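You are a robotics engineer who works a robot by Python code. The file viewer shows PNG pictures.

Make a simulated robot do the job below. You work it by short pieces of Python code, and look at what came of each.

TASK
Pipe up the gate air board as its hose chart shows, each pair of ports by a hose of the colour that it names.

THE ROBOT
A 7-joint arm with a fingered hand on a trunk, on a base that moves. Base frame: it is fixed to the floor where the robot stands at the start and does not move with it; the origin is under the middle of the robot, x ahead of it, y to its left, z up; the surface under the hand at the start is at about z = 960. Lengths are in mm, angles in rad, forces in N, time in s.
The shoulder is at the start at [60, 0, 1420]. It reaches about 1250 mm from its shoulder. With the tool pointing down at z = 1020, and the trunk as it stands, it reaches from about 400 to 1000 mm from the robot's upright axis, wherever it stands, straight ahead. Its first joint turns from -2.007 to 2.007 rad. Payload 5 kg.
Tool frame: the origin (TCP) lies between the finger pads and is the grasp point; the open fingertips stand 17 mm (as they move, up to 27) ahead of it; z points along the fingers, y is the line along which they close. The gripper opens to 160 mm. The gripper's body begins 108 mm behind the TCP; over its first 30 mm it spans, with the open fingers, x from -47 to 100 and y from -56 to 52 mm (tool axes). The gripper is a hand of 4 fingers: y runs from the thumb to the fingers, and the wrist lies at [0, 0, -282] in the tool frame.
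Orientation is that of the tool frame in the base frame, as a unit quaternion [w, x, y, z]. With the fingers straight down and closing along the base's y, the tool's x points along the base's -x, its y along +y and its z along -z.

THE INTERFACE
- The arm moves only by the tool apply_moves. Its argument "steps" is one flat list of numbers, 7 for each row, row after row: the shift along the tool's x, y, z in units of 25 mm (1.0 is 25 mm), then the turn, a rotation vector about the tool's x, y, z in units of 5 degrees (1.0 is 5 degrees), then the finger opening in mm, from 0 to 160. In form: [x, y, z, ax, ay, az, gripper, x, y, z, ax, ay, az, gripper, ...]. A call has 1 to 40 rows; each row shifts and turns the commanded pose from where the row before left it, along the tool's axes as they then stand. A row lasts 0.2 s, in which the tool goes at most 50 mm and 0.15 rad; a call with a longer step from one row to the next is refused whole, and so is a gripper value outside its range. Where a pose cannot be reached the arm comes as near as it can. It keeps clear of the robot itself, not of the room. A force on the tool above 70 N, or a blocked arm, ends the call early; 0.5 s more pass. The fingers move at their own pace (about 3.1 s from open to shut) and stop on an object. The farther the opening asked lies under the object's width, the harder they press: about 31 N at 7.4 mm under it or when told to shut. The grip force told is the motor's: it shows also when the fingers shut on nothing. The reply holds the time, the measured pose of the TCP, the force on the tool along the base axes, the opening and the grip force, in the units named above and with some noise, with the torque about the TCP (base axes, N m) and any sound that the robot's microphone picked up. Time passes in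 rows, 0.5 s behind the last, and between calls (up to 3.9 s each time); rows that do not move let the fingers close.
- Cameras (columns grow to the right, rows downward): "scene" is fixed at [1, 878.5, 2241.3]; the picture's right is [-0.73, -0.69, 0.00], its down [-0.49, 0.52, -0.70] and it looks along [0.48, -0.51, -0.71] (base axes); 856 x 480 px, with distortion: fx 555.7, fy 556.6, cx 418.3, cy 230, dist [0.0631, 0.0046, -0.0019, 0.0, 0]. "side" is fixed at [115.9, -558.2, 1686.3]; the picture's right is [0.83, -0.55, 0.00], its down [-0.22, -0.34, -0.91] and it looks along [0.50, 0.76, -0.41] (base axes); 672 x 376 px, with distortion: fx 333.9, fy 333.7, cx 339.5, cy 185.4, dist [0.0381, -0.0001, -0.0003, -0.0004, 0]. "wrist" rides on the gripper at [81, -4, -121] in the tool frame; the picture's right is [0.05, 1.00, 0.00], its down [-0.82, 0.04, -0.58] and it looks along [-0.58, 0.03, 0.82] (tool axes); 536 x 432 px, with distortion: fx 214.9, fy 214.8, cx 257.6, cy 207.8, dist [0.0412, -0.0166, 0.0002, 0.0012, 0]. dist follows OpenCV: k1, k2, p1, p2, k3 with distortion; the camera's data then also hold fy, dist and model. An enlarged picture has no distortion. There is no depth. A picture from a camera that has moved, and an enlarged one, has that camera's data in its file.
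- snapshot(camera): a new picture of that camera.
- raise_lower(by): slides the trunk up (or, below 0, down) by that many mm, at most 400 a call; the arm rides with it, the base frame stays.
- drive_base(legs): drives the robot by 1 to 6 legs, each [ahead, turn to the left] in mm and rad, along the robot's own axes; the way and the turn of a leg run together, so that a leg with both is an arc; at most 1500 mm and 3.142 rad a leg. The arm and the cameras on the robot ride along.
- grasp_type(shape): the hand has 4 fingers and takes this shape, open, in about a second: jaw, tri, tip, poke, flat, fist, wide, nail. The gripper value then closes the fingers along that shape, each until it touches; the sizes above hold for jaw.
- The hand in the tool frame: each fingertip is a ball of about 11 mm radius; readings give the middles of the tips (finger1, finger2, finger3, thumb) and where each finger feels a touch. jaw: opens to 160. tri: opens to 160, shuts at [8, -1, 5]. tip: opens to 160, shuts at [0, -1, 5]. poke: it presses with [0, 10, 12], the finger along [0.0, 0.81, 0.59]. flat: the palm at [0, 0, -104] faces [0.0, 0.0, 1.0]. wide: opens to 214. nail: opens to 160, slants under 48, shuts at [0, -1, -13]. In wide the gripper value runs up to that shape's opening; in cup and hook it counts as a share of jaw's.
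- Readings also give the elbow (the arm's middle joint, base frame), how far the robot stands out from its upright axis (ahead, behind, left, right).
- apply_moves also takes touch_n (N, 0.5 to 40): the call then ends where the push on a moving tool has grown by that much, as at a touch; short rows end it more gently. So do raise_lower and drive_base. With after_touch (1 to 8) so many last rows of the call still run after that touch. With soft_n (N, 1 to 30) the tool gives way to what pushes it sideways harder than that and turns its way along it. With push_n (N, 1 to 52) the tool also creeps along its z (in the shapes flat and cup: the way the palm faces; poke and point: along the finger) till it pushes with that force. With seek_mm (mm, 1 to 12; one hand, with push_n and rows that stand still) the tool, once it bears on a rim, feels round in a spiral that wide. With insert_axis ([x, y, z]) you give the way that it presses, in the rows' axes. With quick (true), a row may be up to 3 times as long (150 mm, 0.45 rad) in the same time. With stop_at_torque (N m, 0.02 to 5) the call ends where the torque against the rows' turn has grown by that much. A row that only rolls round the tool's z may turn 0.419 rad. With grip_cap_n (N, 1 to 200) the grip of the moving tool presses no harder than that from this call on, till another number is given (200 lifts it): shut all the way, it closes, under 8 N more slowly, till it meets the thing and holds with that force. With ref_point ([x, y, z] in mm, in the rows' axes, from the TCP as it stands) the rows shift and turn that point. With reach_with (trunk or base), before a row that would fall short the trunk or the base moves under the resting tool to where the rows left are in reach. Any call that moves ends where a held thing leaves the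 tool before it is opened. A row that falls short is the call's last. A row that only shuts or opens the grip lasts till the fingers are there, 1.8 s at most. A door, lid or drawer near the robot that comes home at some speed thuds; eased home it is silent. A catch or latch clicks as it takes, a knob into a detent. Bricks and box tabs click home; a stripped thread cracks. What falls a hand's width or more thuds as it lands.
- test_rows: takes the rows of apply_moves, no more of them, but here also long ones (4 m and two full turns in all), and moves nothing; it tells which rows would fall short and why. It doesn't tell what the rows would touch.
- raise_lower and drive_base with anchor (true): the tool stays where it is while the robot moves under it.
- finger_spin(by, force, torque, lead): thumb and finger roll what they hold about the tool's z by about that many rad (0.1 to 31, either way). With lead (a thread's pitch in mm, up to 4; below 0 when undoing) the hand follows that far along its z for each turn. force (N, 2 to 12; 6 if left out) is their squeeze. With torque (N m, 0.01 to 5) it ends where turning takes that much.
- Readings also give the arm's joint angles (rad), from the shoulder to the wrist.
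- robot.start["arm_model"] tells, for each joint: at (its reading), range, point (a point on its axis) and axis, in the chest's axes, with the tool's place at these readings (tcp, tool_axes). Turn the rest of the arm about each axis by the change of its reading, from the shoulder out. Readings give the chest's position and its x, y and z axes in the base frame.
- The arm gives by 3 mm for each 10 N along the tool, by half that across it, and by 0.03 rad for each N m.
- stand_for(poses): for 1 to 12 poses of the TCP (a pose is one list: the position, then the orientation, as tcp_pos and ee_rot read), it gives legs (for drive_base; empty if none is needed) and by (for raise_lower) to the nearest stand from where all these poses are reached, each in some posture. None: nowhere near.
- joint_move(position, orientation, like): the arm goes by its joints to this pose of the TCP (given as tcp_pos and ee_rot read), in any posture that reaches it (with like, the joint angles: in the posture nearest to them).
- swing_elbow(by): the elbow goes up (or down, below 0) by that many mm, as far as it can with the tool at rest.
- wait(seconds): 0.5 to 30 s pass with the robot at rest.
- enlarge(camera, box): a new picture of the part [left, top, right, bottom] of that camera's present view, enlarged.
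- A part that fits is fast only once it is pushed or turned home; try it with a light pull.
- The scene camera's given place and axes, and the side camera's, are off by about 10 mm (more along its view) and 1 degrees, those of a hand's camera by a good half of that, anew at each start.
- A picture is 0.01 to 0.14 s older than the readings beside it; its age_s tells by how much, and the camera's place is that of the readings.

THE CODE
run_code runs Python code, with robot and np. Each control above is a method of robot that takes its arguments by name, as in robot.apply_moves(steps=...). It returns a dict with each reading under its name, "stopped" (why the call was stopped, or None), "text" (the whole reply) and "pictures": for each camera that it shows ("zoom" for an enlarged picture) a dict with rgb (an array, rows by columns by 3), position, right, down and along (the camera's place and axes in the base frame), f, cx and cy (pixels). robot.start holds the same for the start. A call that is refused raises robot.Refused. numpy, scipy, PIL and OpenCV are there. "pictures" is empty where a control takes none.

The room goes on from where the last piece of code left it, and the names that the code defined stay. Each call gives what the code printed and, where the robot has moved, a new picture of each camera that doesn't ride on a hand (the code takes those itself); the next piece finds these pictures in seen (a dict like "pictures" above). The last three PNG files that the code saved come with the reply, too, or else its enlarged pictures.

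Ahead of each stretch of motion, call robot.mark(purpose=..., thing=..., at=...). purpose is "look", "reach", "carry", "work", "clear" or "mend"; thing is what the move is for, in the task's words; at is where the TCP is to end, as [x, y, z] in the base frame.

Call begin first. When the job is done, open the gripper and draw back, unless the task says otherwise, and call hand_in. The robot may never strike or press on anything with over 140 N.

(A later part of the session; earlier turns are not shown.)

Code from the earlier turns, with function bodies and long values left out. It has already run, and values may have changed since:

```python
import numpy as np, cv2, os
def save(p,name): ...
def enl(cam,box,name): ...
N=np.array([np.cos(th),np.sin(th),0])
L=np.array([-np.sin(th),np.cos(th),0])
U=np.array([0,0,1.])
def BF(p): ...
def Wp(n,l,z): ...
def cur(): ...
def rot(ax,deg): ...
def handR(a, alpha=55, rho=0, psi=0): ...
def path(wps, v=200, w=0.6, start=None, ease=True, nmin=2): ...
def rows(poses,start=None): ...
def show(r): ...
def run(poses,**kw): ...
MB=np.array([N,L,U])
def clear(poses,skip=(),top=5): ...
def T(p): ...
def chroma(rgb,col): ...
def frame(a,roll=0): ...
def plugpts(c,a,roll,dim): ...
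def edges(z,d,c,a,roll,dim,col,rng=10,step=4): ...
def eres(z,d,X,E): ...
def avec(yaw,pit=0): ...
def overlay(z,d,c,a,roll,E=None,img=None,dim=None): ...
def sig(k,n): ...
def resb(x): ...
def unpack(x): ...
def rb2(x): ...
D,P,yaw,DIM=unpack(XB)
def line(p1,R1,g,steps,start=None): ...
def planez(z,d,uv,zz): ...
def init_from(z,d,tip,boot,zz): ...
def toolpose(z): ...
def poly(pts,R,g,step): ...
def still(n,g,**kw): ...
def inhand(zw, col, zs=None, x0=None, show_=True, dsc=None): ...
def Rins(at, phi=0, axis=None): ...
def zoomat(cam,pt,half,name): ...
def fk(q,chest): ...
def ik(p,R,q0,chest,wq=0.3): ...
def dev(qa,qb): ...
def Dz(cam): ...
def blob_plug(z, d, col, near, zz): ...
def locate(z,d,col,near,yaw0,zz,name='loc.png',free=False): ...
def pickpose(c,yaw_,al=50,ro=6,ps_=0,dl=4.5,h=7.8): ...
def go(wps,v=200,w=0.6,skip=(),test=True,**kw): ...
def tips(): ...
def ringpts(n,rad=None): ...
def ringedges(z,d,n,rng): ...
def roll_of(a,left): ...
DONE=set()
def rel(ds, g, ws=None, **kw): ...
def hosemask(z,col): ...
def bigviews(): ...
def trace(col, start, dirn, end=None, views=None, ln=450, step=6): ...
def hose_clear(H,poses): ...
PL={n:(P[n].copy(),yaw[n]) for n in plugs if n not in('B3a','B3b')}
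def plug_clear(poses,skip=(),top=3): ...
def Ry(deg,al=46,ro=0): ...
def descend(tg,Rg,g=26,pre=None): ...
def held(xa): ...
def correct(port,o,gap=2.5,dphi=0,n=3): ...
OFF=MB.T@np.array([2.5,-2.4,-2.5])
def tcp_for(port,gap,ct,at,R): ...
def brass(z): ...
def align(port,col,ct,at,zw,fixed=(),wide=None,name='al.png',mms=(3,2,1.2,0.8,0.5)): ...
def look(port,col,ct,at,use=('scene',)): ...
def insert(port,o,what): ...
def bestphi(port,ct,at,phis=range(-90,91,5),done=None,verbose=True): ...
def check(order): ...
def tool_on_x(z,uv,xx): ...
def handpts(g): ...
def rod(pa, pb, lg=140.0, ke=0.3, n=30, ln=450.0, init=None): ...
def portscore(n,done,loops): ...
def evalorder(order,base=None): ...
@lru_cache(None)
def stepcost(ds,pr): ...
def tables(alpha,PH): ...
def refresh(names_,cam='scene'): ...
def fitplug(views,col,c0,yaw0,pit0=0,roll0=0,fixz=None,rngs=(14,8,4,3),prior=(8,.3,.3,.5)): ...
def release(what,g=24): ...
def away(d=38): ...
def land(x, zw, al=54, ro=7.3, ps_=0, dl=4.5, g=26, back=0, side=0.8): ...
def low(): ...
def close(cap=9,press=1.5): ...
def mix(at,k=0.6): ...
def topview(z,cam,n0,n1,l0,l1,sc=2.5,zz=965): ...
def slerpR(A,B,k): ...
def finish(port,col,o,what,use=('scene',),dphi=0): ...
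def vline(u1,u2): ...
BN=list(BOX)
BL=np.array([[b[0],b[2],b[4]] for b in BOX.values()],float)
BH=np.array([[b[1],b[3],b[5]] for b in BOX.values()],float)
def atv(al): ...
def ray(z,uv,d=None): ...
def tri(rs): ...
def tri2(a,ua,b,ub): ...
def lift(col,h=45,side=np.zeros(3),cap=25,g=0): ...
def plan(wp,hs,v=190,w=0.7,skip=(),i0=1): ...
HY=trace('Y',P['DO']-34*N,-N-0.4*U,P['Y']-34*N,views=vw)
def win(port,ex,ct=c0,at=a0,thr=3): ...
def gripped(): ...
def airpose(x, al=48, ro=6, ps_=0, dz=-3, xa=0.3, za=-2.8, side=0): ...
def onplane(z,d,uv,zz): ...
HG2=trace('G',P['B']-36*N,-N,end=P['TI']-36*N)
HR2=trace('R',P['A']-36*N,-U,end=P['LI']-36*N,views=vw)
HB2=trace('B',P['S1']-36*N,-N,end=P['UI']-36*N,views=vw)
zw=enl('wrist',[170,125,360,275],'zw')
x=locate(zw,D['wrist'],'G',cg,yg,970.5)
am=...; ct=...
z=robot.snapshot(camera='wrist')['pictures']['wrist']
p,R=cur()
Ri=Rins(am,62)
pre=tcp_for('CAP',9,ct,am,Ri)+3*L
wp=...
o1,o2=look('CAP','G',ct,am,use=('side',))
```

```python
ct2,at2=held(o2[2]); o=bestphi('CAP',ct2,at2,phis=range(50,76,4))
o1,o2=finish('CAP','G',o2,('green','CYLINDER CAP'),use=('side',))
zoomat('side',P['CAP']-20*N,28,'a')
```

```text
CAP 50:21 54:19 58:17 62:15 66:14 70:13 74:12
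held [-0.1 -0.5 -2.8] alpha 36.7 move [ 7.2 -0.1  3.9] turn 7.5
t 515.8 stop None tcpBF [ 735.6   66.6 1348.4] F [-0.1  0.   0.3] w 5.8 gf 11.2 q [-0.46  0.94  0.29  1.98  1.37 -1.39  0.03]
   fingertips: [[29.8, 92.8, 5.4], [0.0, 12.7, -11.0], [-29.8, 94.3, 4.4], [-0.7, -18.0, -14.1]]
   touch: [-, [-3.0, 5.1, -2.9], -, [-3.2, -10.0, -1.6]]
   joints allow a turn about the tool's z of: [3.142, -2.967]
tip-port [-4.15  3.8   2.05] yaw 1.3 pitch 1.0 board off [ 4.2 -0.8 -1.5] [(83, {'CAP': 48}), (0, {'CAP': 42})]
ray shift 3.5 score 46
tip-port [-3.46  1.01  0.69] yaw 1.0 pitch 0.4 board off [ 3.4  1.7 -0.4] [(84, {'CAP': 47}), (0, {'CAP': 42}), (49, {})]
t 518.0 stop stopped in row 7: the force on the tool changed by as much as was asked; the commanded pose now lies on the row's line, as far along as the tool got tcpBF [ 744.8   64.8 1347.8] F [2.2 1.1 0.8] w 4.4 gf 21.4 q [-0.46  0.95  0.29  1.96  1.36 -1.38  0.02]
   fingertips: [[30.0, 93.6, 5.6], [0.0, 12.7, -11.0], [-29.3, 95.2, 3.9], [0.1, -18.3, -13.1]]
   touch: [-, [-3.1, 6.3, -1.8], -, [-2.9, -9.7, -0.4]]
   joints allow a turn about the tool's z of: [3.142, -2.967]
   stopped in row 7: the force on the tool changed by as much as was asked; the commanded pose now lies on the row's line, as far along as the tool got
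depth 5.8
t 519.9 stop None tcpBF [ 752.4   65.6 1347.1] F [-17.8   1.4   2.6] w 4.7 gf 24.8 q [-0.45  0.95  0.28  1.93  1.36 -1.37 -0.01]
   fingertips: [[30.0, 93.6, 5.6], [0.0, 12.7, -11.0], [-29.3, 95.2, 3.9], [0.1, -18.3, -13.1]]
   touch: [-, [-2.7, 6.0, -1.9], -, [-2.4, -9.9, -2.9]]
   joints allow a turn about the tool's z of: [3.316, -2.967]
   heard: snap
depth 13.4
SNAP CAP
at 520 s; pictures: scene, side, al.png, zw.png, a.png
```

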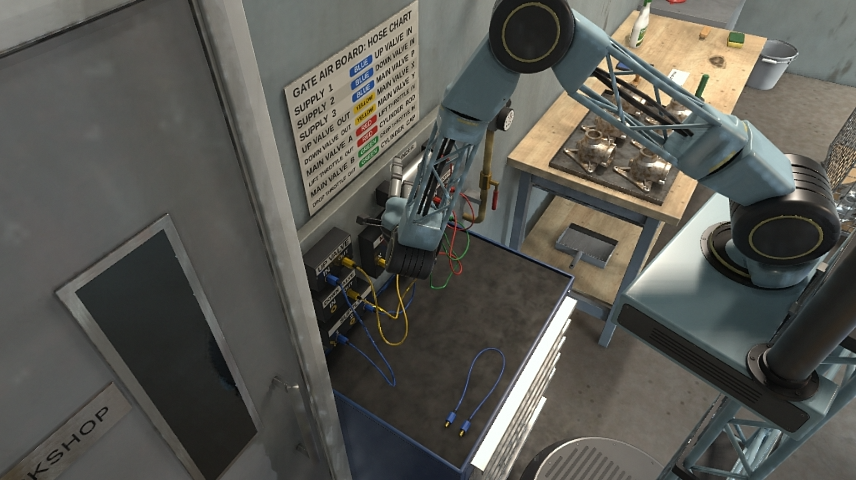

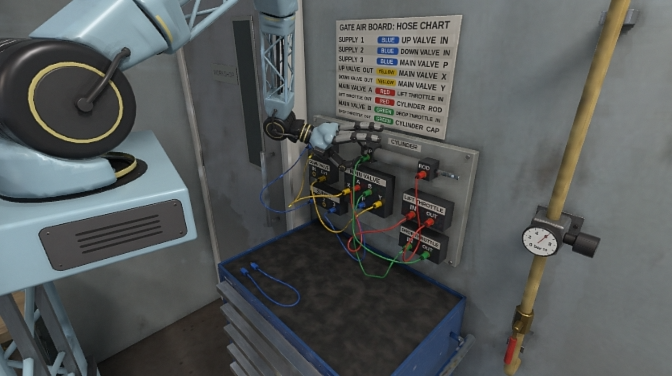

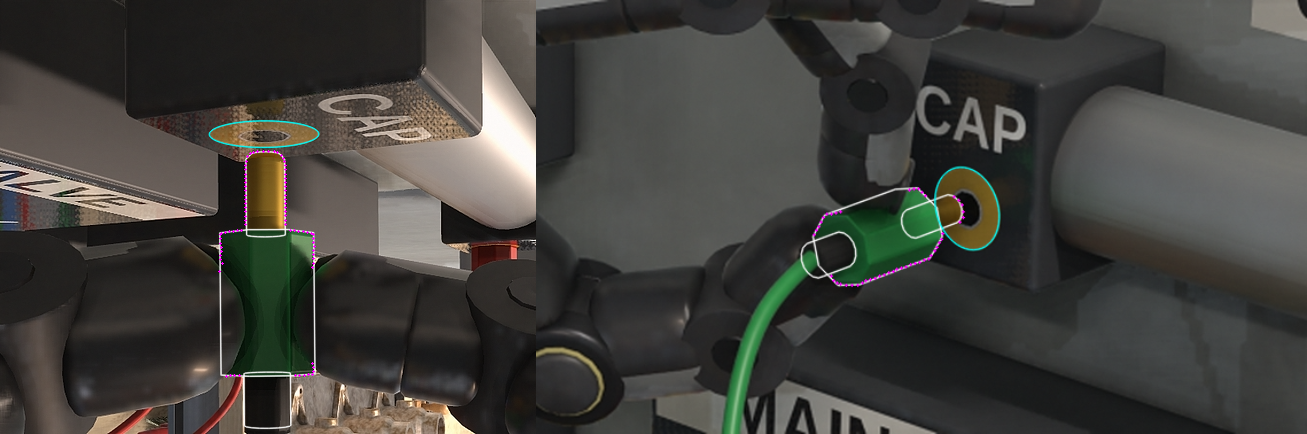

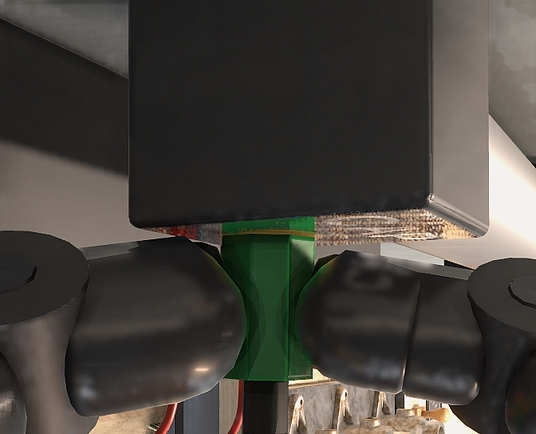

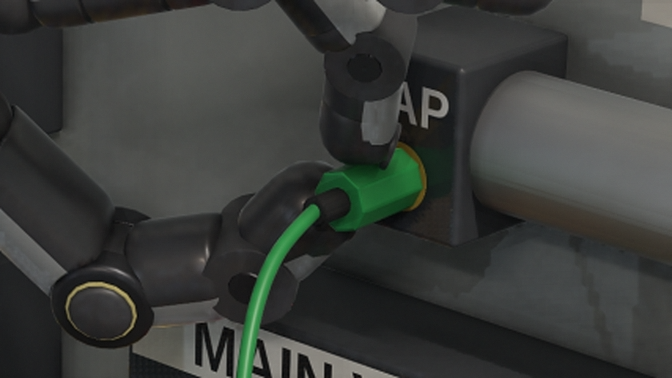

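```python
release('green plug in CYLINDER CAP')
print({k:BF(v).round().tolist() for k,v in P.items()}, (MB@OFF).round(1))
def cons(port,ct,at,ph,done=None,depth=15,gs=(0,),top=3,tilt=None):
    done=[n for n in (DONE if done is None else done) if n!=port]
    HP=sum([handpts(g) for g in gs],[]); C=np.array([h[1] for h in HP]); rr=np.array([h[2] for h in HP]); nm=[h[0] for h in HP]
    own=np.array([h[0]=='nail' or (h[0] in('th','f2') and h[1][2]>-15) for h in HP])
    R=Rins(at,ph); p=tcp_for(port,-depth,ct,at,R)-OFF; q=(p+C@R.T)@MB.T
    d=np.maximum(BL[None]-q[:,None],q[:,None]-BH[None]); dd=np.where(d.max(2)>0,np.linalg.norm(np.maximum(d,0),axis=2),d.max(2))-rr[:,None]; dd[own]=99
    best={}
    for i in range(len(q)):
        j=dd[i].argmin(); k=nm[i]+'/'+BN[j]; best[k]=min(best.get(k,1e9),dd[i,j])
    for n in done:
        e=q-MB@P[n]; rad=np.hypot(e[:,1],e[:,2])
        d1=np.hypot(np.clip(rad-8.7,0,None),np.clip(-e[:,0]-24,0,None)); d2=np.hypot(np.clip(rad-4,0,None),np.clip(-e[:,0]-36,0,None)); d3=np.minimum(d1,d2)-rr
        for i in np.argsort(d3)[:8]:
            k=nm[i]+'/'+n; best[k]=min(best.get(k,1e9),d3[i])
    return sorted([(round(float(v),1),k) for k,v in best.items()])[:top]
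def AT(al,sd): al,sd=np.radians([al,sd]); return np.array([np.cos(al)*np.cos(sd),np.sin(sd),np.sin(al)*np.cos(sd)])
cc=np.array([0.3,-0.8,-2.7])
for al_,sd in ((42,-5),(48,-5),(54,-5)):
    print(al_,sd)
    for ph in range(-120,150,3):
        c_=cons('DI',cc,AT(al_,sd),ph,done=list(DONE)+['S2'])
        if c_[0][0]>-5: print('  ',ph,c_)
```

```text
t 522.0 stop None tcpBF [ 750.3   64.7 1346.9] F [0.4 0.3 0.2] w 24.9 gf 0.1 q [-0.45  0.95  0.28  1.94  1.36 -1.37  0.  ]
   fingertips: [[29.6, 121.5, -12.1], [-0.2, 22.7, -11.9], [-30.0, 124.3, -14.4], [0.1, -25.2, -14.3]]
   joints allow a turn about the tool's z of: [3.316, -2.967]
{'UI': [758.0, 324.0, 1328.0], 'UO': [758.0, 268.0, 1327.0], 'DI': [758.0, 324.0, 1218.0], 'DO': [758.0, 268.0, 1217.0], 'S1': [758.0, 326.0, 1108.0], 'S2': [758.0, 272.0, 1108.0], 'S3': [758.0, 217.0, 1108.0], 'X': [758.0, 145.0, 1208.0], 'A': [758.0, 102.0, 1233.0], 'B': [758.0, 52.0, 1233.0], 'Y': [758.0, 9.0, 1207.0], 'P': [758.0, 77.0, 1180.0], 'CAP': [758.0, 67.0, 1348.0], 'ROD': [757.0, -132.0, 1348.0], 'LI': [757.0, -112.0, 1218.0], 'LO': [757.0, -172.0, 1218.0], 'TI': [757.0, -112.0, 1108.0], 'TO': [757.0, -172.0, 1108.0], 'B1a': [458.0, 296.0, 972.0], 'B1b': [419.0, 295.0, 972.0], 'B2a': [789.0, 30.0, 972.0], 'B2b': [749.0, 30.0, 972.0], 'B3a': [700.0, -2.0, 972.0], 'B3b': [659.0, -2.0, 972.0], 'G1a': [533.0, 295.0, 972.0], 'G1b': [493.0, 296.0, 972.0], 'G2a': [497.0, 17.0, 972.0], 'G2b': [458.0, 17.0, 972.0], 'R1a': [782.0, 336.0, 972.0], 'R1b': [743.0, 338.0, 972.0], 'R2a': [603.0, 38.0, 972.0], 'R2b': [566.0, 42.0, 972.0], 'Y1a': [681.0, 273.0, 972.0], 'Y1b': [642.0, 268.0, 972.0], 'Y2a': [608.0, 334.0, 972.0], 'Y2b': [568.0, 332.0, 972.0]} [ 2.5 -2.4 -2.5]
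42 -5
   -39 [(-4.4, 'f1/SUP'), (-1.8, 'f2/DO'), (4.7, 'th/DOWN')]
   -36 [(-4.1, 'f2/DO'), (0.1, 'f1/SUP'), (4.7, 'th/DOWN')]
   -12 [(-4.0, 'f2/DO'), (0.7, 'f1/DOWN'), (4.9, 'th/DOWN')]
   -9 [(-3.0, 'f2/DO'), (0.9, 'f1/DOWN'), (5.0, 'th/DOWN')]
   -6 [(-2.2, 'f2/DO'), (0.8, 'f1/DOWN'), (5.2, 'th/DOWN')]
   -3 [(-1.1, 'f2/DO'), (0.5, 'f1/DOWN'), (5.3, 'th/DOWN')]
   0 [(-0.6, 'f1/DOWN'), (0.3, 'f2/DO'), (5.4, 'th/DOWN')]
   3 [(-2.0, 'f1/DOWN'), (1.8, 'f2/DO'), (4.5, 'th/frame')]
   6 [(-3.7, 'f1/DOWN'), (2.9, 'th/frame'), (3.5, 'f2/DO')]
48 -5
   -39 [(-2.2, 'f1/SUP'), (1.1, 'f2/DO'), (5.7, 'th/DOWN')]
   -36 [(-1.1, 'f2/DO'), (2.4, 'f1/SUP'), (5.7, 'th/DOWN')]
   -33 [(-2.8, 'f2/DO'), (5.3, 'f1/DOWN'), (5.7, 'cam/UO')]
   -30 [(-3.9, 'f2/DO'), (2.7, 'f1/DOWN'), (4.3, 'cam/UO')]
   -9 [(-3.0, 'f2/DO'), (1.2, 'f1/DOWN'), (6.0, 'th/DOWN')]
   -6 [(-2.3, 'f2/DO'), (0.9, 'f1/DOWN'), (6.1, 'th/DOWN')]
   -3 [(-1.4, 'f2/DO'), (0.4, 'f1/DOWN'), (6.3, 'th/DOWN')]
   0 [(-0.6, 'f1/DOWN'), (-0.1, 'f2/DO'), (6.0, 'th/frame')]
   3 [(-1.9, 'f1/DOWN'), (1.3, 'f2/DO'), (4.4, 'th/frame')]
   6 [(-3.4, 'f1/DOWN'), (2.9, 'f2/DO'), (3.0, 'th/frame')]
   30 [(-1.5, 'f1/DOWN'), (-0.8, 'palm/frame'), (-0.3, 'cam/frame')]
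54 -5
   -42 [(-4.5, 'f1/SUP'), (6.7, 'f2/DO'), (6.7, 'th/DOWN')]
   -39 [(-0.0, 'f1/SUP'), (4.3, 'f2/DO'), (6.7, 'th/DOWN')]
   -36 [(2.2, 'f2/DO'), (4.6, 'f1/SUP'), (6.7, 'th/DOWN')]
   -33 [(0.4, 'f2/DO'), (5.6, 'f1/DOWN'), (6.7, 'th/DOWN')]
   -30 [(-1.8, 'f2/DO'), (2.9, 'f1/DOWN'), (6.7, 'th/DOWN')]
   -27 [(-3.9, 'f2/DO'), (0.7, 'f1/DOWN'), (6.7, 'th/DOWN')]
   -9 [(-4.0, 'f2/DO'), (1.4, 'f1/DOWN'), (6.9, 'th/DOWN')]
   -6 [(-2.3, 'f2/DO'), (1.1, 'f1/DOWN'), (7.0, 'th/DOWN')]
   -3 [(-1.6, 'f2/DO'), (0.3, 'f1/DOWN'), (7.1, 'th/DOWN')]
   0 [(-0.8, 'f1/DOWN'), (-0.5, 'f2/DO'), (5.7, 'th/frame')]
   3 [(-2.1, 'f1/DOWN'), (0.8, 'f2/DO'), (4.3, 'th/frame')]
   6 [(-3.8, 'f1/DOWN'), (2.3, 'f2/DO'), (3.2, 'th/frame')]
   27 [(-3.3, 'f1/DOWN'), (1.0, 'th/frame'), (7.0, 'cam/frame')]
   30 [(0.7, 'cam/frame'), (0.7, 'f1/DOWN'), (1.6, 'th/frame')]
at 522 s; pictures: scene, side
```

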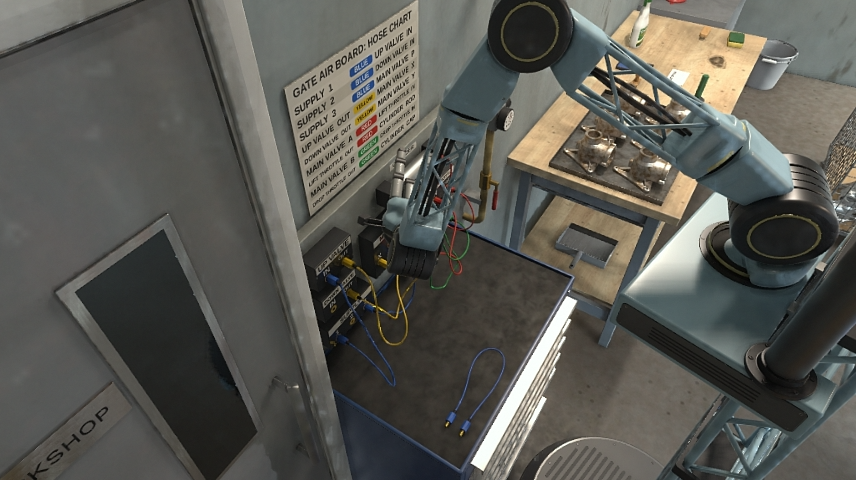

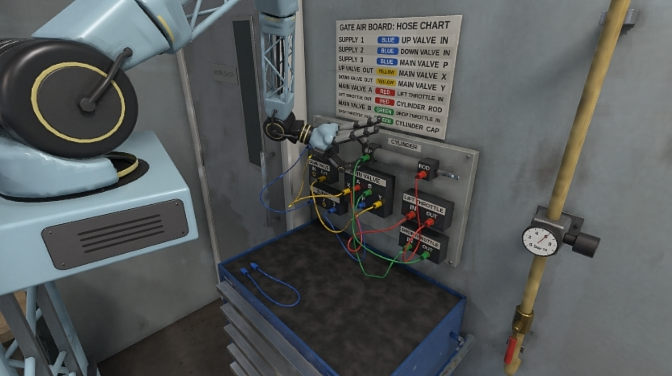

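```python
vw=(robot.enlarge(camera='scene',box=[290,220,470,400])['pictures']['zoom'],robot.enlarge(camera='side',box=[245,135,405,275])['pictures']['zoom'])
HY2=trace('Y',P['UO']-36*N,-N-U,end=P['X']-36*N,views=vw); os.replace('tr.png','a.png')
HY=trace('Y',P['DO']-36*N,-N-U,end=P['Y']-36*N,views=vw); os.replace('tr.png','b.png')
HB=trace('B',P['S3']-36*N,-N-U,end=P['P']-36*N,views=vw); os.replace('tr.png','c.png')
for H in (HY2,HY,HB): print([BF(h).round().astype(int).tolist() for h in H[::5]])
for al_,sd in ((40,-3),(46,-5)):
    print(al_,sd)
    for ph in range(-100,60,5):
        c_=cons('S2',cc,AT(al_,sd),ph,gs=(0,22))
        if c_[0][0]>0: print('  ',ph,c_)
```

```text
[[722, 268, 1327], [696, 270, 1313], [679, 274, 1289], [674, 276, 1260], [668, 278, 1230], [665, 282, 1201], [658, 289, 1172], [639, 293, 1151], [612, 284, 1149], [603, 266, 1167], [615, 245, 1185], [636, 226, 1194], [658, 207, 1199], [679, 186, 1200], [697, 162, 1202], [720, 143, 1206]]
[[722, 268, 1217], [696, 262, 1205], [681, 246, 1185], [679, 235, 1157], [681, 222, 1130], [682, 207, 1104], [688, 190, 1081], [698, 170, 1061], [711, 145, 1065], [708, 123, 1085], [699, 103, 1105], [693, 84, 1127], [696, 66, 1151], [705, 48, 1173], [715, 28, 1192], [722, 4, 1210]]
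[[722, 217, 1108], [704, 198, 1095], [703, 176, 1076], [710, 158, 1052], [719, 145, 1027], [727, 132, 1001], [729, 110, 981], [732, 83, 969], [730, 57, 981], [726, 42, 1006], [727, 40, 1036], [726, 40, 1066], [724, 46, 1095], [723, 58, 1123], [722, 68, 1151], [719, 78, 1179]]
40 -3
   -100 [(5.5, 'th/SUP'), (8.7, 'f1/tray'), (17.7, 'f3/tray')]
   -95 [(5.5, 'th/SUP'), (9.7, 'f1/tray'), (15.5, 'f3/tray')]
   -90 [(5.5, 'th/SUP'), (11.7, 'f1/tray'), (14.1, 'f3/tray')]
   -85 [(5.5, 'th/SUP'), (13.7, 'f3/tray'), (14.7, 'f1/tray')]
   -80 [(5.5, 'th/SUP'), (14.3, 'f3/tray'), (14.6, 'cam/MAIN')]
   -75 [(5.5, 'th/SUP'), (7.1, 'cam/MAIN'), (11.2, 'th/DO')]
   -70 [(5.0, 'cam/MAIN'), (5.5, 'th/SUP'), (8.2, 'th/DO')]
   -65 [(5.0, 'cam/MAIN'), (5.5, 'th/SUP'), (7.2, 'th/DO')]
   -45 [(0.7, 'cam/X'), (2.7, 'f2/S3'), (5.4, 'cam/MAIN')]
46 -5
   -100 [(5.0, 'th/SUP'), (8.5, 'f1/tray'), (19.6, 'f3/tray')]
   -95 [(5.0, 'th/SUP'), (9.6, 'f1/tray'), (17.0, 'f3/tray')]
   -90 [(5.0, 'th/SUP'), (11.8, 'f1/tray'), (15.4, 'f3/tray')]
   -85 [(5.0, 'th/SUP'), (14.7, 'f3/tray'), (14.9, 'f1/tray')]
   -80 [(5.0, 'th/SUP'), (14.0, 'th/DO'), (15.0, 'f3/tray')]
   -75 [(5.0, 'th/SUP'), (10.0, 'th/DO'), (16.1, 'f3/tray')]
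   -70 [(5.0, 'th/SUP'), (7.8, 'th/DO'), (17.6, 'f2/SUP')]
   -65 [(5.0, 'th/SUP'), (8.2, 'th/DO'), (10.9, 'cam/X')]
   -60 [(1.0, 'cam/X'), (5.0, 'th/SUP'), (11.1, 'th/DO')]
   -45 [(5.0, 'th/SUP'), (5.2, 'f2/S3'), (7.0, 'cam/X')]
   -40 [(1.0, 'f2/S3'), (5.0, 'th/SUP'), (11.4, 'f1/SUP')]
at 522 s; pictures: a.png, b.png, c.png
```

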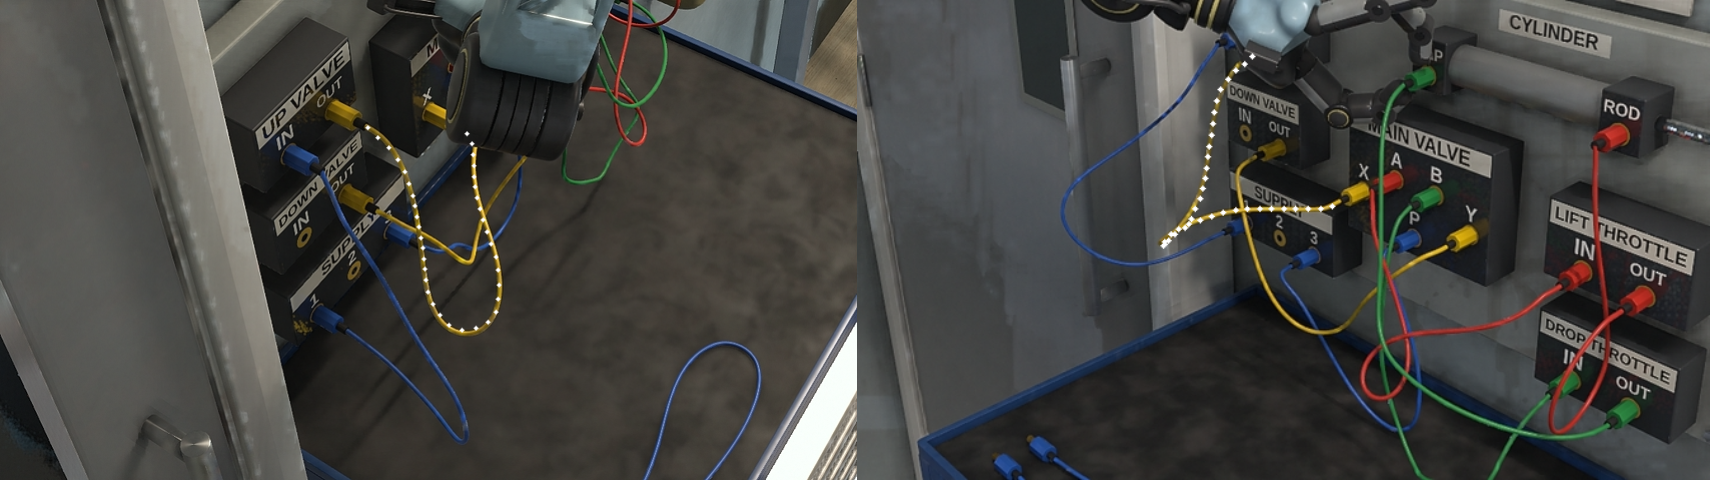

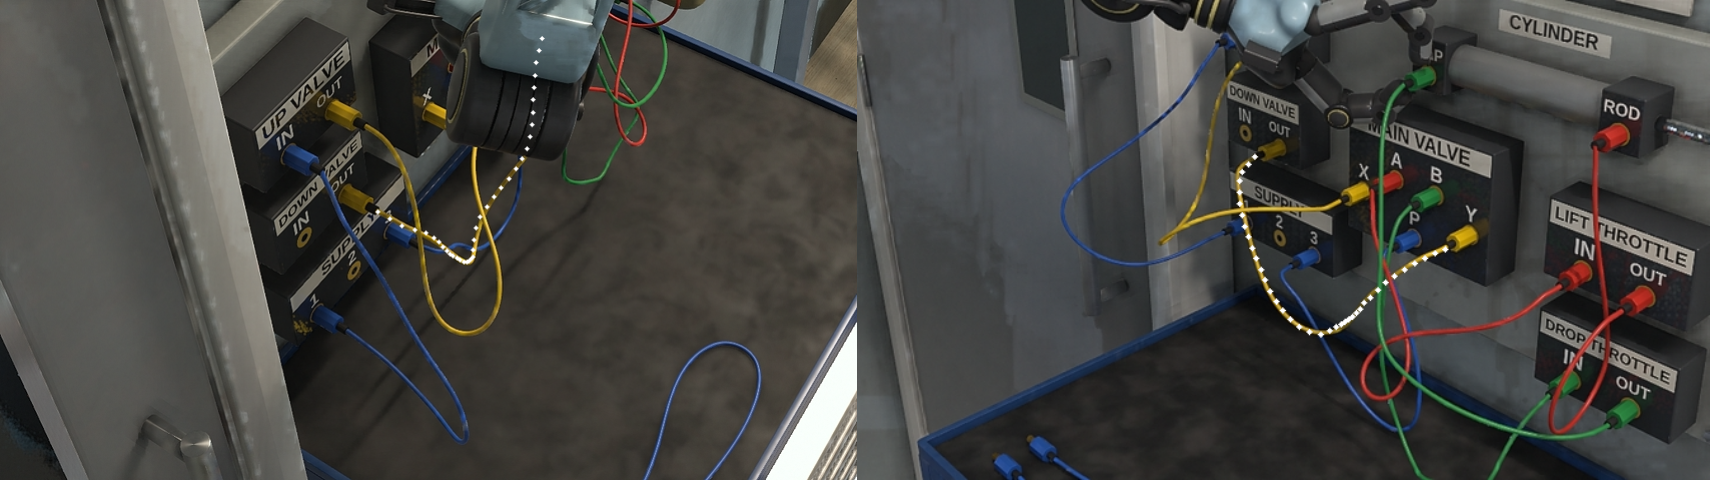

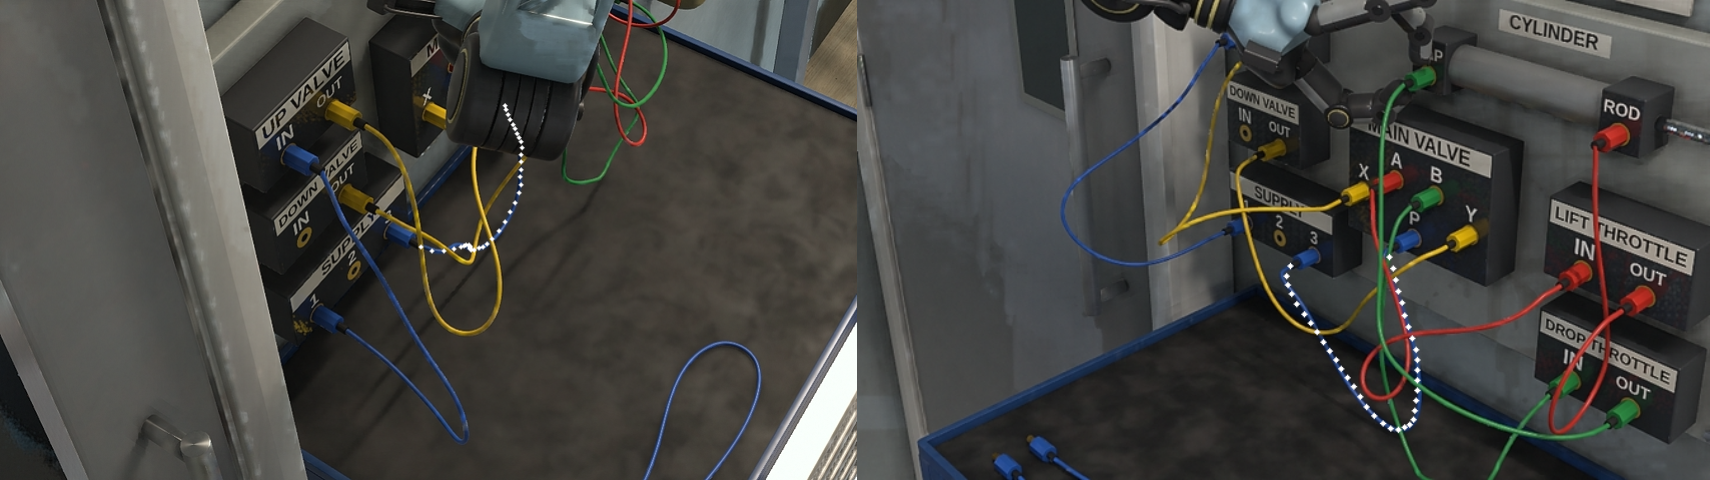

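```python
refresh(['B1a','B1b'])
cb,yb=PL['B1a']; c2,y2=PL['B1b']
HB1=trace('B',cb-22*avec(yb)-3*U,-avec(yb),end=c2-22*avec(y2)); print([BF(h).round().astype(int).tolist() for h in HB1[::5]])
for al_,ro_ in ((48,5.8),(44,4.7),(40,3.7)):
  for ps_ in (0,-10,-18,-25,-32):
        tg,Rg=pickpose(cb,yb,al=al_,ro=ro_,ps_=ps_,dl=6.5)
        print(al_,ps_,plug_clear([(tg,Rg,22)],skip=('B1a',))[:1],plug_clear([(tg-14*avec(yb-np.radians(ps_)),Rg,22)],skip=('B1a',))[:1],end=' '); clear([(tg,Rg,22)],top=5)
```

```text
B1a plug [457.9 296.  971. ] yaw 89.9 pitch 0.4 roll -1.0 inl 106 108
B1b plug [418.4 295.9 971. ] yaw 89.9 pitch 0.3 roll -1.6 inl 98 106
[[458, 274, 968], [461, 245, 973], [466, 215, 972], [474, 186, 968], [483, 158, 968], [485, 128, 970], [481, 99, 971], [467, 73, 969], [440, 70, 964], [422, 93, 964], [413, 122, 964], [410, 152, 965], [412, 182, 967], [411, 212, 968], [415, 241, 971], [418, 271, 973]]
48 0 [((-13.8, 0), ('th', 'B1b'))] [((-8.1, 0), ('th', 'B1b'))] [((-1.8, 0), ('f3', 'tray')), ((0.7, 0), ('nail', 'tray')), ((2.3, 0), ('th', 'tray')), ((4.5, 0), ('th', 'rimF')), ((7.6, 0), ('f2', 'tray'))]
48 -10 [((-10.0, 0), ('th', 'B1b'))] [((-2.4, 0), ('th', 'B1b'))] [((-1.8, 0), ('f3', 'tray')), ((0.7, 0), ('nail', 'tray')), ((2.3, 0), ('th', 'tray')), ((7.0, 0), ('th', 'rimF')), ((7.6, 0), ('f2', 'tray'))]
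48 -18 [((-8.6, 0), ('th', 'B1b'))] [((2.8, 0), ('th', 'B1b'))] [((-1.8, 0), ('f3', 'tray')), ((0.7, 0), ('nail', 'tray')), ((2.3, 0), ('th', 'tray')), ((7.6, 0), ('f2', 'tray')), ((10.9, 0), ('th', 'rimF'))]
48 -25 [((-5.2, 0), ('th', 'B1b'))] [((7.6, 0), ('th', 'B1b'))] [((-1.8, 0), ('f3', 'tray')), ((0.7, 0), ('nail', 'tray')), ((2.3, 0), ('th', 'tray')), ((7.6, 0), ('f2', 'tray')), ((15.9, 0), ('th', 'rimF'))]
48 -32 [((-1.0, 0), ('th', 'B1b'))] [((12.3, 0), ('th', 'B1b'))] [((-1.8, 0), ('f3', 'tray')), ((0.7, 0), ('nail', 'tray')), ((2.3, 0), ('th', 'tray')), ((7.6, 0), ('f2', 'tray')), ((22.1, 0), ('th', 'rimF'))]
44 0 [((-12.9, 0), ('th', 'B1b'))] [((-7.4, 0), ('th', 'B1b'))] [((-2.7, 0), ('f3', 'tray')), ((0.8, 0), ('nail', 'tray')), ((3.5, 0), ('th', 'tray')), ((6.4, 0), ('th', 'rimF')), ((7.1, 0), ('f2', 'tray'))]
44 -10 [((-9.5, 0), ('th', 'B1b'))] [((-2.1, 0), ('th', 'B1b'))] [((-2.7, 0), ('f3', 'tray')), ((0.8, 0), ('nail', 'tray')), ((3.5, 0), ('th', 'tray')), ((7.1, 0), ('f2', 'tray')), ((9.6, 0), ('th', 'rimF'))]
44 -18 [((-7.9, 0), ('th', 'B1b'))] [((3.0, 0), ('th', 'B1b'))] [((-2.7, 0), ('f3', 'tray')), ((0.8, 0), ('nail', 'tray')), ((3.5, 0), ('th', 'tray')), ((7.1, 0), ('f2', 'tray')), ((13.2, 0), ('th', 'rimF'))]
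44 -25 [((-4.8, 0), ('th', 'B1b'))] [((7.7, 0), ('th', 'B1b'))] [((-2.7, 0), ('f3', 'tray')), ((0.8, 0), ('nail', 'tray')), ((3.5, 0), ('th', 'tray')), ((7.1, 0), ('f2', 'tray')), ((17.6, 0), ('th', 'rimF'))]
44 -32 [((-0.8, 0), ('th', 'B1b'))] [((12.4, 0), ('th', 'B1b'))] [((-2.7, 0), ('f3', 'tray')), ((0.8, 0), ('nail', 'tray')), ((3.5, 0), ('th', 'tray')), ((7.1, 0), ('f2', 'tray')), ((23.2, 0), ('th', 'rimF'))]
40 0 [((-12.0, 0), ('th', 'B1b'))] [((-6.8, 0), ('th', 'B1b'))] [((-3.3, 0), ('f3', 'tray')), ((0.9, 0), ('nail', 'tray')), ((4.2, 0), ('th', 'tray')), ((6.6, 0), ('f2', 'tray')), ((8.4, 0), ('th', 'rimF'))]
40 -10 [((-9.0, 0), ('th', 'B1b'))] [((-1.8, 0), ('th', 'B1b'))] [((-3.3, 0), ('f3', 'tray')), ((0.9, 0), ('nail', 'tray')), ((4.2, 0), ('th', 'tray')), ((6.6, 0), ('f2', 'tray')), ((11.2, 0), ('th', 'rimF'))]
40 -18 [((-7.2, 0), ('th', 'B1b'))] [((3.2, 0), ('th', 'B1b'))] [((-3.3, 0), ('f3', 'tray')), ((0.9, 0), ('nail', 'tray')), ((4.2, 0), ('th', 'tray')), ((6.6, 0), ('f2', 'tray')), ((14.7, 0), ('th', 'rimF'))]
40 -25 [((-4.4, 0), ('th', 'B1b'))] [((7.8, 0), ('th', 'B1b'))] [((-3.3, 0), ('f3', 'tray')), ((0.9, 0), ('nail', 'tray')), ((4.2, 0), ('th', 'tray')), ((6.6, 0), ('f2', 'tray')), ((18.8, 0), ('th', 'rimF'))]
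40 -32 [((-0.5, 0), ('th', 'B1b'))] [((12.4, 0), ('th', 'B1b'))] [((-3.3, 0), ('f3', 'tray')), ((0.9, 0), ('nail', 'tray')), ((4.2, 0), ('th', 'tray')), ((6.6, 0), ('f2', 'tray')), ((20.6, 0), ('f1', 'rimL'))]
at 522 s; pictures: tr.png
```

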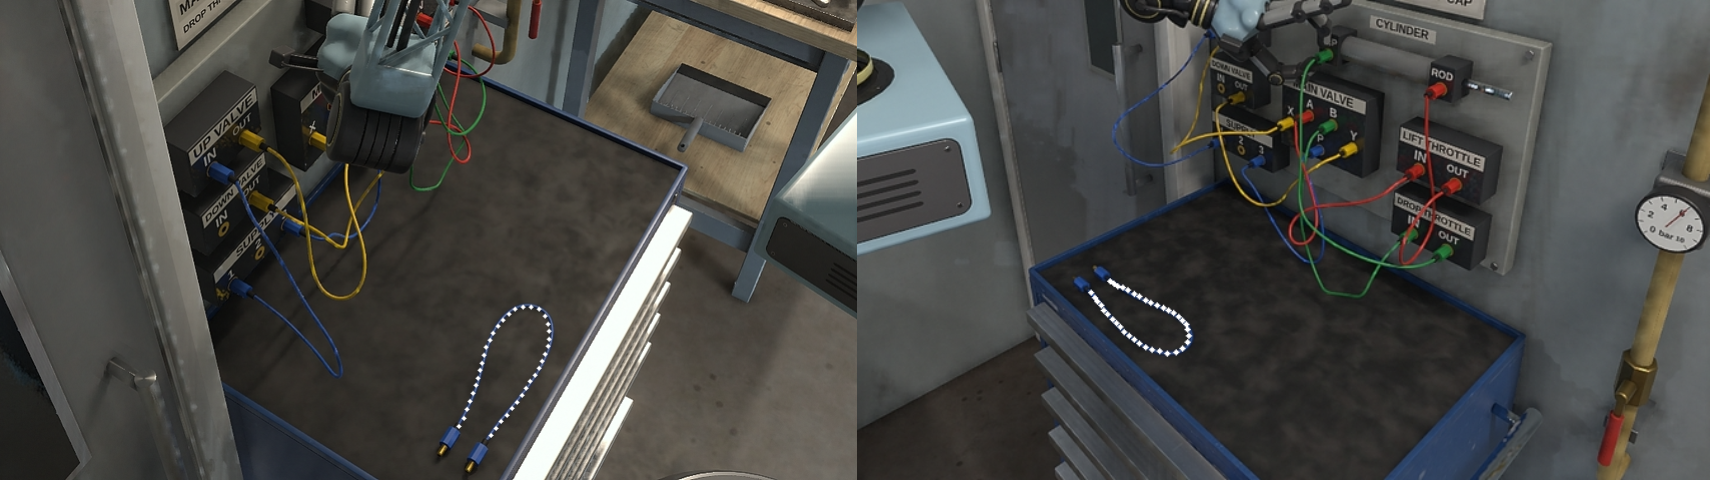

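```python
HG1=trace('G',P['CAP']-36*N,-N-U,end=P['TO']-36*N); print([BF(h).round().astype(int).tolist() for h in HG1[::6]])
p,R=cur(); pa,Ra=away(42)
tg,Rg=pickpose(cb,yb,al=47,ro=5.7,ps_=-20,dl=6); ah=avec(yb+np.radians(20))
robot.mark(purpose='reach',thing='plug of the last blue hose',at=tg.round().tolist())
for n1,k1,n2,k2 in ((625,0.25,520,0.7),(640,0.3,535,0.72),(650,0.4,545,0.8)):
    wp=[(pa,Ra,24),(Wp(n1,120,1365),slerpR(R,Rg,k1),24),(Wp(n2,150,1240),slerpR(R,Rg,k2),23),(Wp(470,200,1060),slerpR(R,Rg,0.98),22),(tg+22*U-12*ah,Rg,22)]
    ps=plan(wp,dict(HG1=HG1[3:],HR2=HR2,HB2=HB2,HY2=HY2,HY=HY),v=200,w=0.75,skip=('B1a',))
    if robot.test_rows(steps=rows(ps))['text'].startswith('every'): break
```

```text
[[722, 67, 1348], [690, 50, 1342], [660, 32, 1335], [633, 11, 1324], [616, -6, 1299], [608, -15, 1265], [604, -24, 1230], [613, -44, 1203], [630, -70, 1184], [649, -97, 1170], [671, -121, 1155], [697, -140, 1140], [714, -162, 1117]]
rows 22
HG1 [((30, 0, 0), 'nail'), ((30, 16, 30), 'wr')]
HR2 [((68, 18, 43), 'wr'), ((75, 12, 9), 'f3')]
HB2 [((69, 19, 20), 'f1'), ((109, 0, 75), 'palm')]
HY2 [((26, 14, 53), 'f1'), ((61, 13, 65), 'f3')]
HY [((65, 15, 26), 'f3'), ((75, 14, 13), 'f1')]
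[((16.9, 20), ('th', 'B1b')), ((24.4, 0), ('nail', 'CAP')), ((27.1, 20), ('nail', 'B1b'))]
[((20.3, 20), ('f3', 'tray')), ((22.7, 20), ('nail', 'tray')), ((24.5, 20), ('th', 'tray'))]
would fall short: row 10 (row 10: joint 4 at its end (1 is at the shoulder); short by 19.0 mm and 0.105 rad; another posture of the arm reaches the last pose; with reach_with the robot looks for a place from which the rows are in reach)
rows 22
HG1 [((20, 9, 5), 'f3'), ((30, 0, 0), 'nail')]
HR2 [((67, 12, 8), 'f3'), ((69, 19, 44), 'wr')]
HB2 [((69, 19, 20), 'f1'), ((109, 0, 75), 'palm')]
HY2 [((21, 14, 53), 'f1'), ((53, 13, 66), 'f3')]
HY [((63, 15, 26), 'f3'), ((69, 14, 13), 'f1')]
[((16.9, 20), ('th', 'B1b')), ((24.8, 0), ('nail', 'CAP')), ((27.1, 20), ('nail', 'B1b'))]
[((20.3, 20), ('f3', 'tray')), ((22.7, 20), ('nail', 'tray')), ((24.5, 20), ('th', 'tray'))]
every row is in reach
at 522 s; pictures: scene, side, tr.png
```

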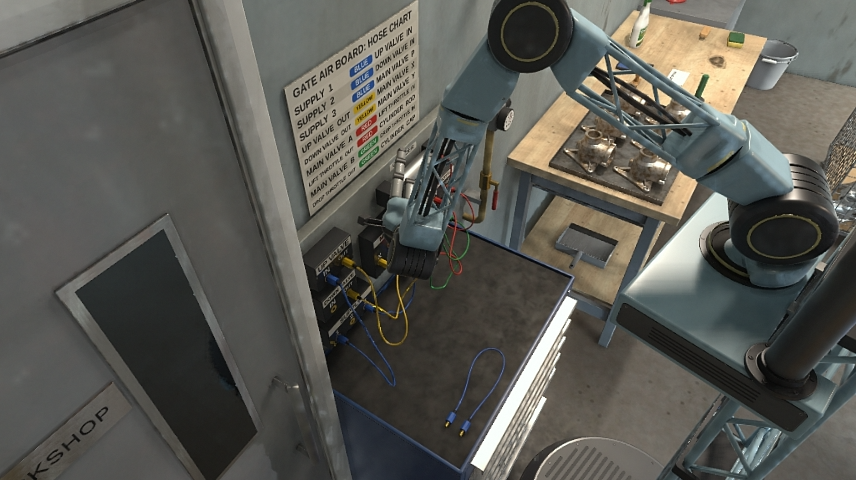

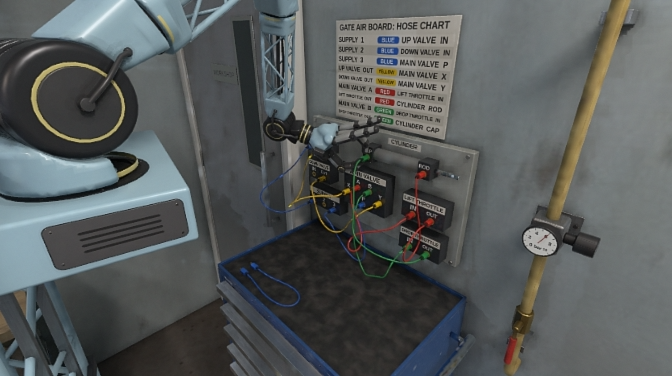

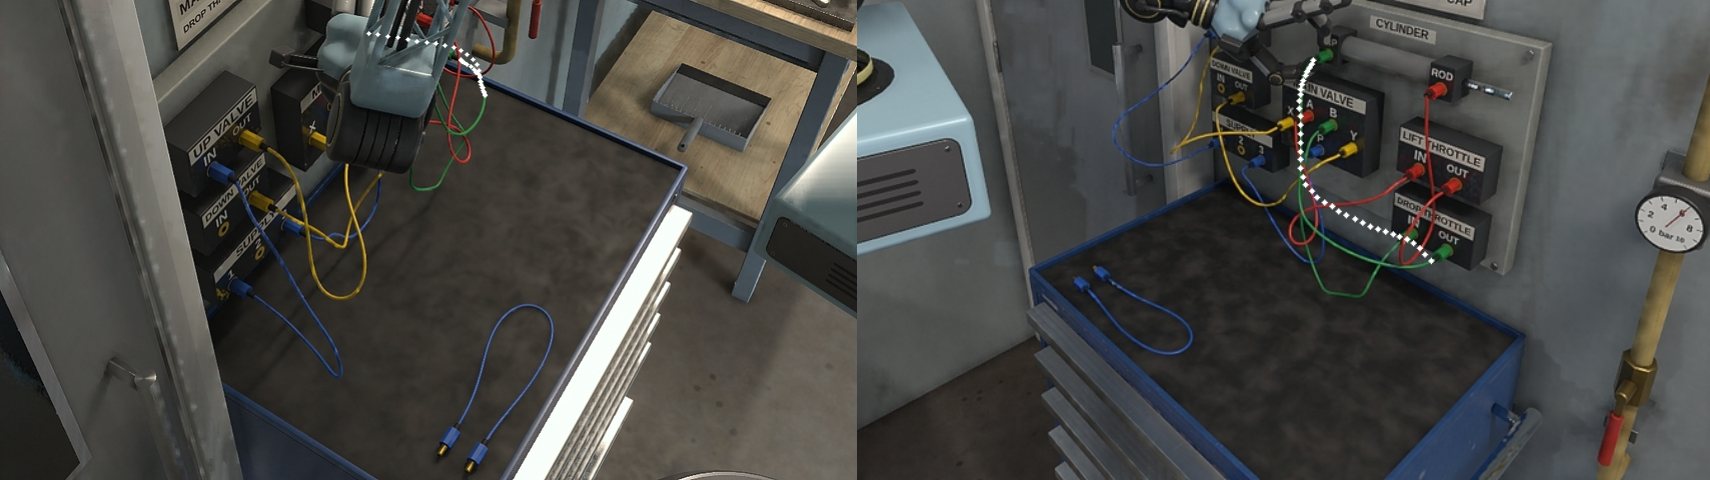

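```python
wp=[(pa,Ra,24),(Wp(645,140,1370),slerpR(R,Rg,0.3),24),(Wp(535,165,1255),slerpR(R,Rg,0.76),23),(Wp(468,195,1090),slerpR(R,Rg,0.98),22),(tg+22*U-12*ah,Rg,22)]
ps=plan(wp,dict(HG1=HG1[3:],HR2=HR2,HB2=HB2,HY2=HY2,HY=HY),v=200,w=0.75,skip=('B1a',))
go(wp,v=200,w=0.75)
zw=enl('wrist',[150,115,360,284],'zw'); x=locate(zw,D['wrist'],'B',cb,yb,970.5)
```

```text
rows 23
HG1 [((30, 0, 0), 'nail'), ((32, 17, 28), 'wr')]
HR2 [((70, 20, 44), 'wr'), ((75, 12, 0), 'f3')]
HB2 [((67, 19, 20), 'f1'), ((109, 0, 75), 'palm')]
HY2 [((16, 15, 51), 'f1'), ((42, 14, 61), 'f3')]
HY [((69, 16, 25), 'f3'), ((74, 15, 11), 'f1')]
[((16.9, 21), ('th', 'B1b')), ((24.5, 0), ('nail', 'CAP')), ((27.1, 21), ('nail', 'B1b'))]
[((20.3, 21), ('f3', 'tray')), ((22.7, 21), ('nail', 'tray')), ((24.5, 21), ('th', 'tray'))]
every row is in reach
[((11.2, 0), ('nail', 'CYL')), ((15.2, 0), ('th', 'CYL')), ((15.7, 0), ('f2', 'CYL'))]
t 527.2 stop None tcpBF [463.  289.8 988.5] F [-0.2  0.4 -0.2] w 23.8 gf 0.1 q [ 0.34  1.72  0.7   1.89 -0.61  0.14 -0.18]
   fingertips: [[30.1, 124.4, -15.5], [-0.3, 21.7, -12.1], [-30.0, 124.3, -14.4], [-0.5, -24.1, -13.5]]
   joints allow a turn about the tool's z of: [4.887, -1.571]
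   err [ 1.5  1.5 -1.1] [ 0.3  -0.13 -0.42]
plug [457.7 297.4 970.6] yaw 90.2 pitch -0.2 roll -0.8 inl 67 68
at 527 s; pictures: scene, side, zw.png, loc.png
```

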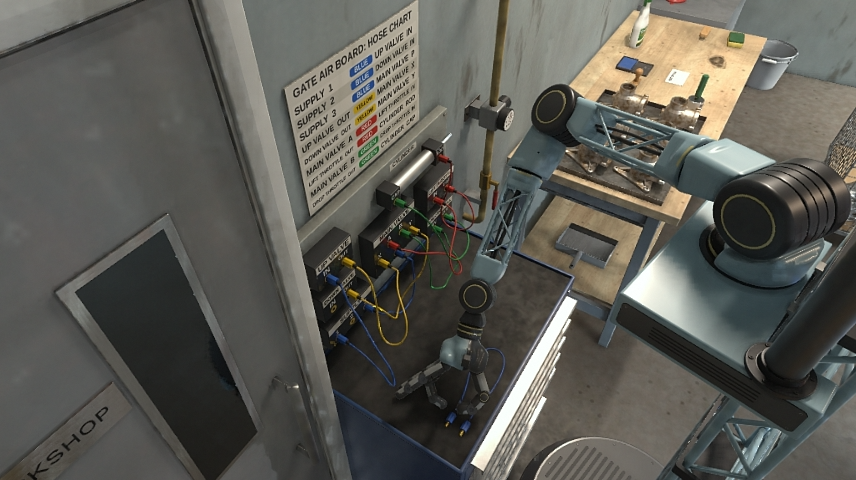

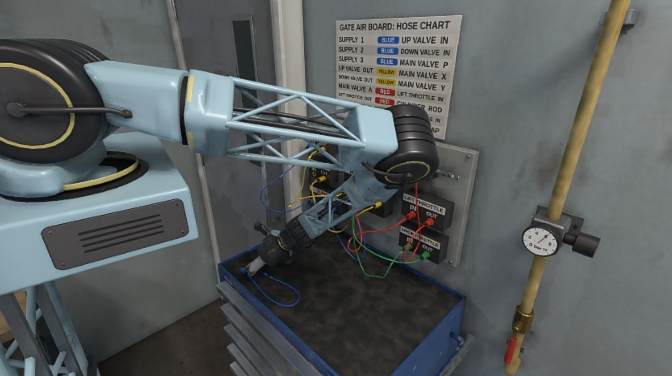

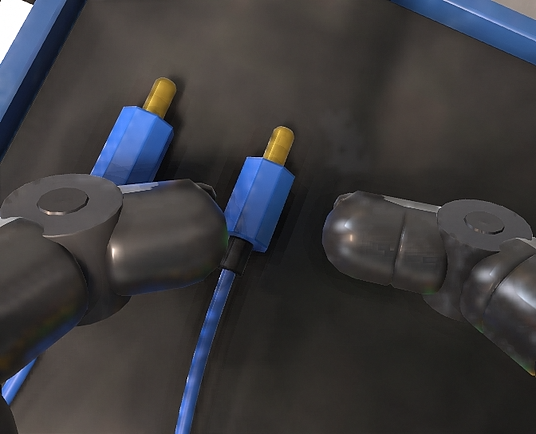

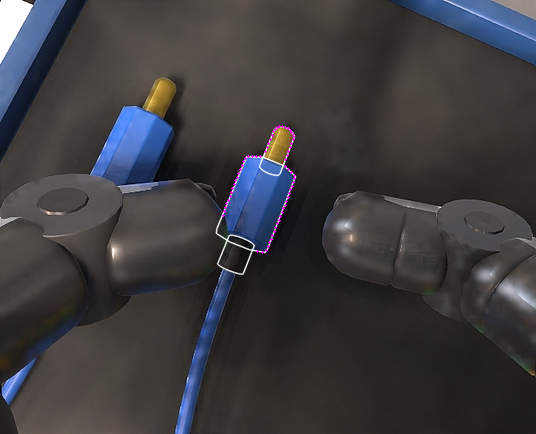

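```python
land(x,zw,al=47,ro=5.7,ps_=-20,dl=6,side=2.0,g=23,back=12); print(low())
zw=enl('wrist',[150,115,360,284],'zw'); x2=locate(zw,D['wrist'],'B',x[:3],x[3],970.5)
pp,RR=toolpose(zw); c_t=RR.T@(x2[:3]-pp); print(c_t.round(1), (RR.T@avec(x2[3])).round(2))
```

```text
shift [-2.7 -1.6  0. ] h 20.6 turn 0.0
t 530.1 stop stopped in row 11: the force on the tool changed by as much as was asked; the commanded pose now lies on the row's line, as far along as the tool got tcpBF [454.1 299.1 968.9] F [-0.2  0.1  1.8] w 23.4 gf 0.0 q [ 0.32  1.75  0.69  1.86 -0.62  0.12 -0.19]
   fingertips: [[30.1, 124.4, -15.5], [-0.3, 21.7, -12.1], [-30.2, 125.0, -14.8], [-1.0, -24.2, -15.3]]
   touch: [-, -, [-36.8, 123.4, -8.1], [-1.2, -43.0, -7.6]]
   joints allow a turn about the tool's z of: [4.887, -1.571]
   stopped in row 11: the force on the tool changed by as much as was asked; the commanded pose now lies on the row's line, as far along as the tool got
tips [[564.4, 347.9, 1014.4], [476.7, 297.5, 979.2], [583.0, 311.5, 970.1], [434.5, 279.5, 976.0]]
977.5761395727507
plug [456.8 297.9 970.5] yaw 90.0 pitch -0.3 roll 0.9 inl 84 84
[ 0.2  2.  -5.2] [0.62 0.33 0.72]
at 530 s; pictures: scene, side, zw.png, loc.png
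```

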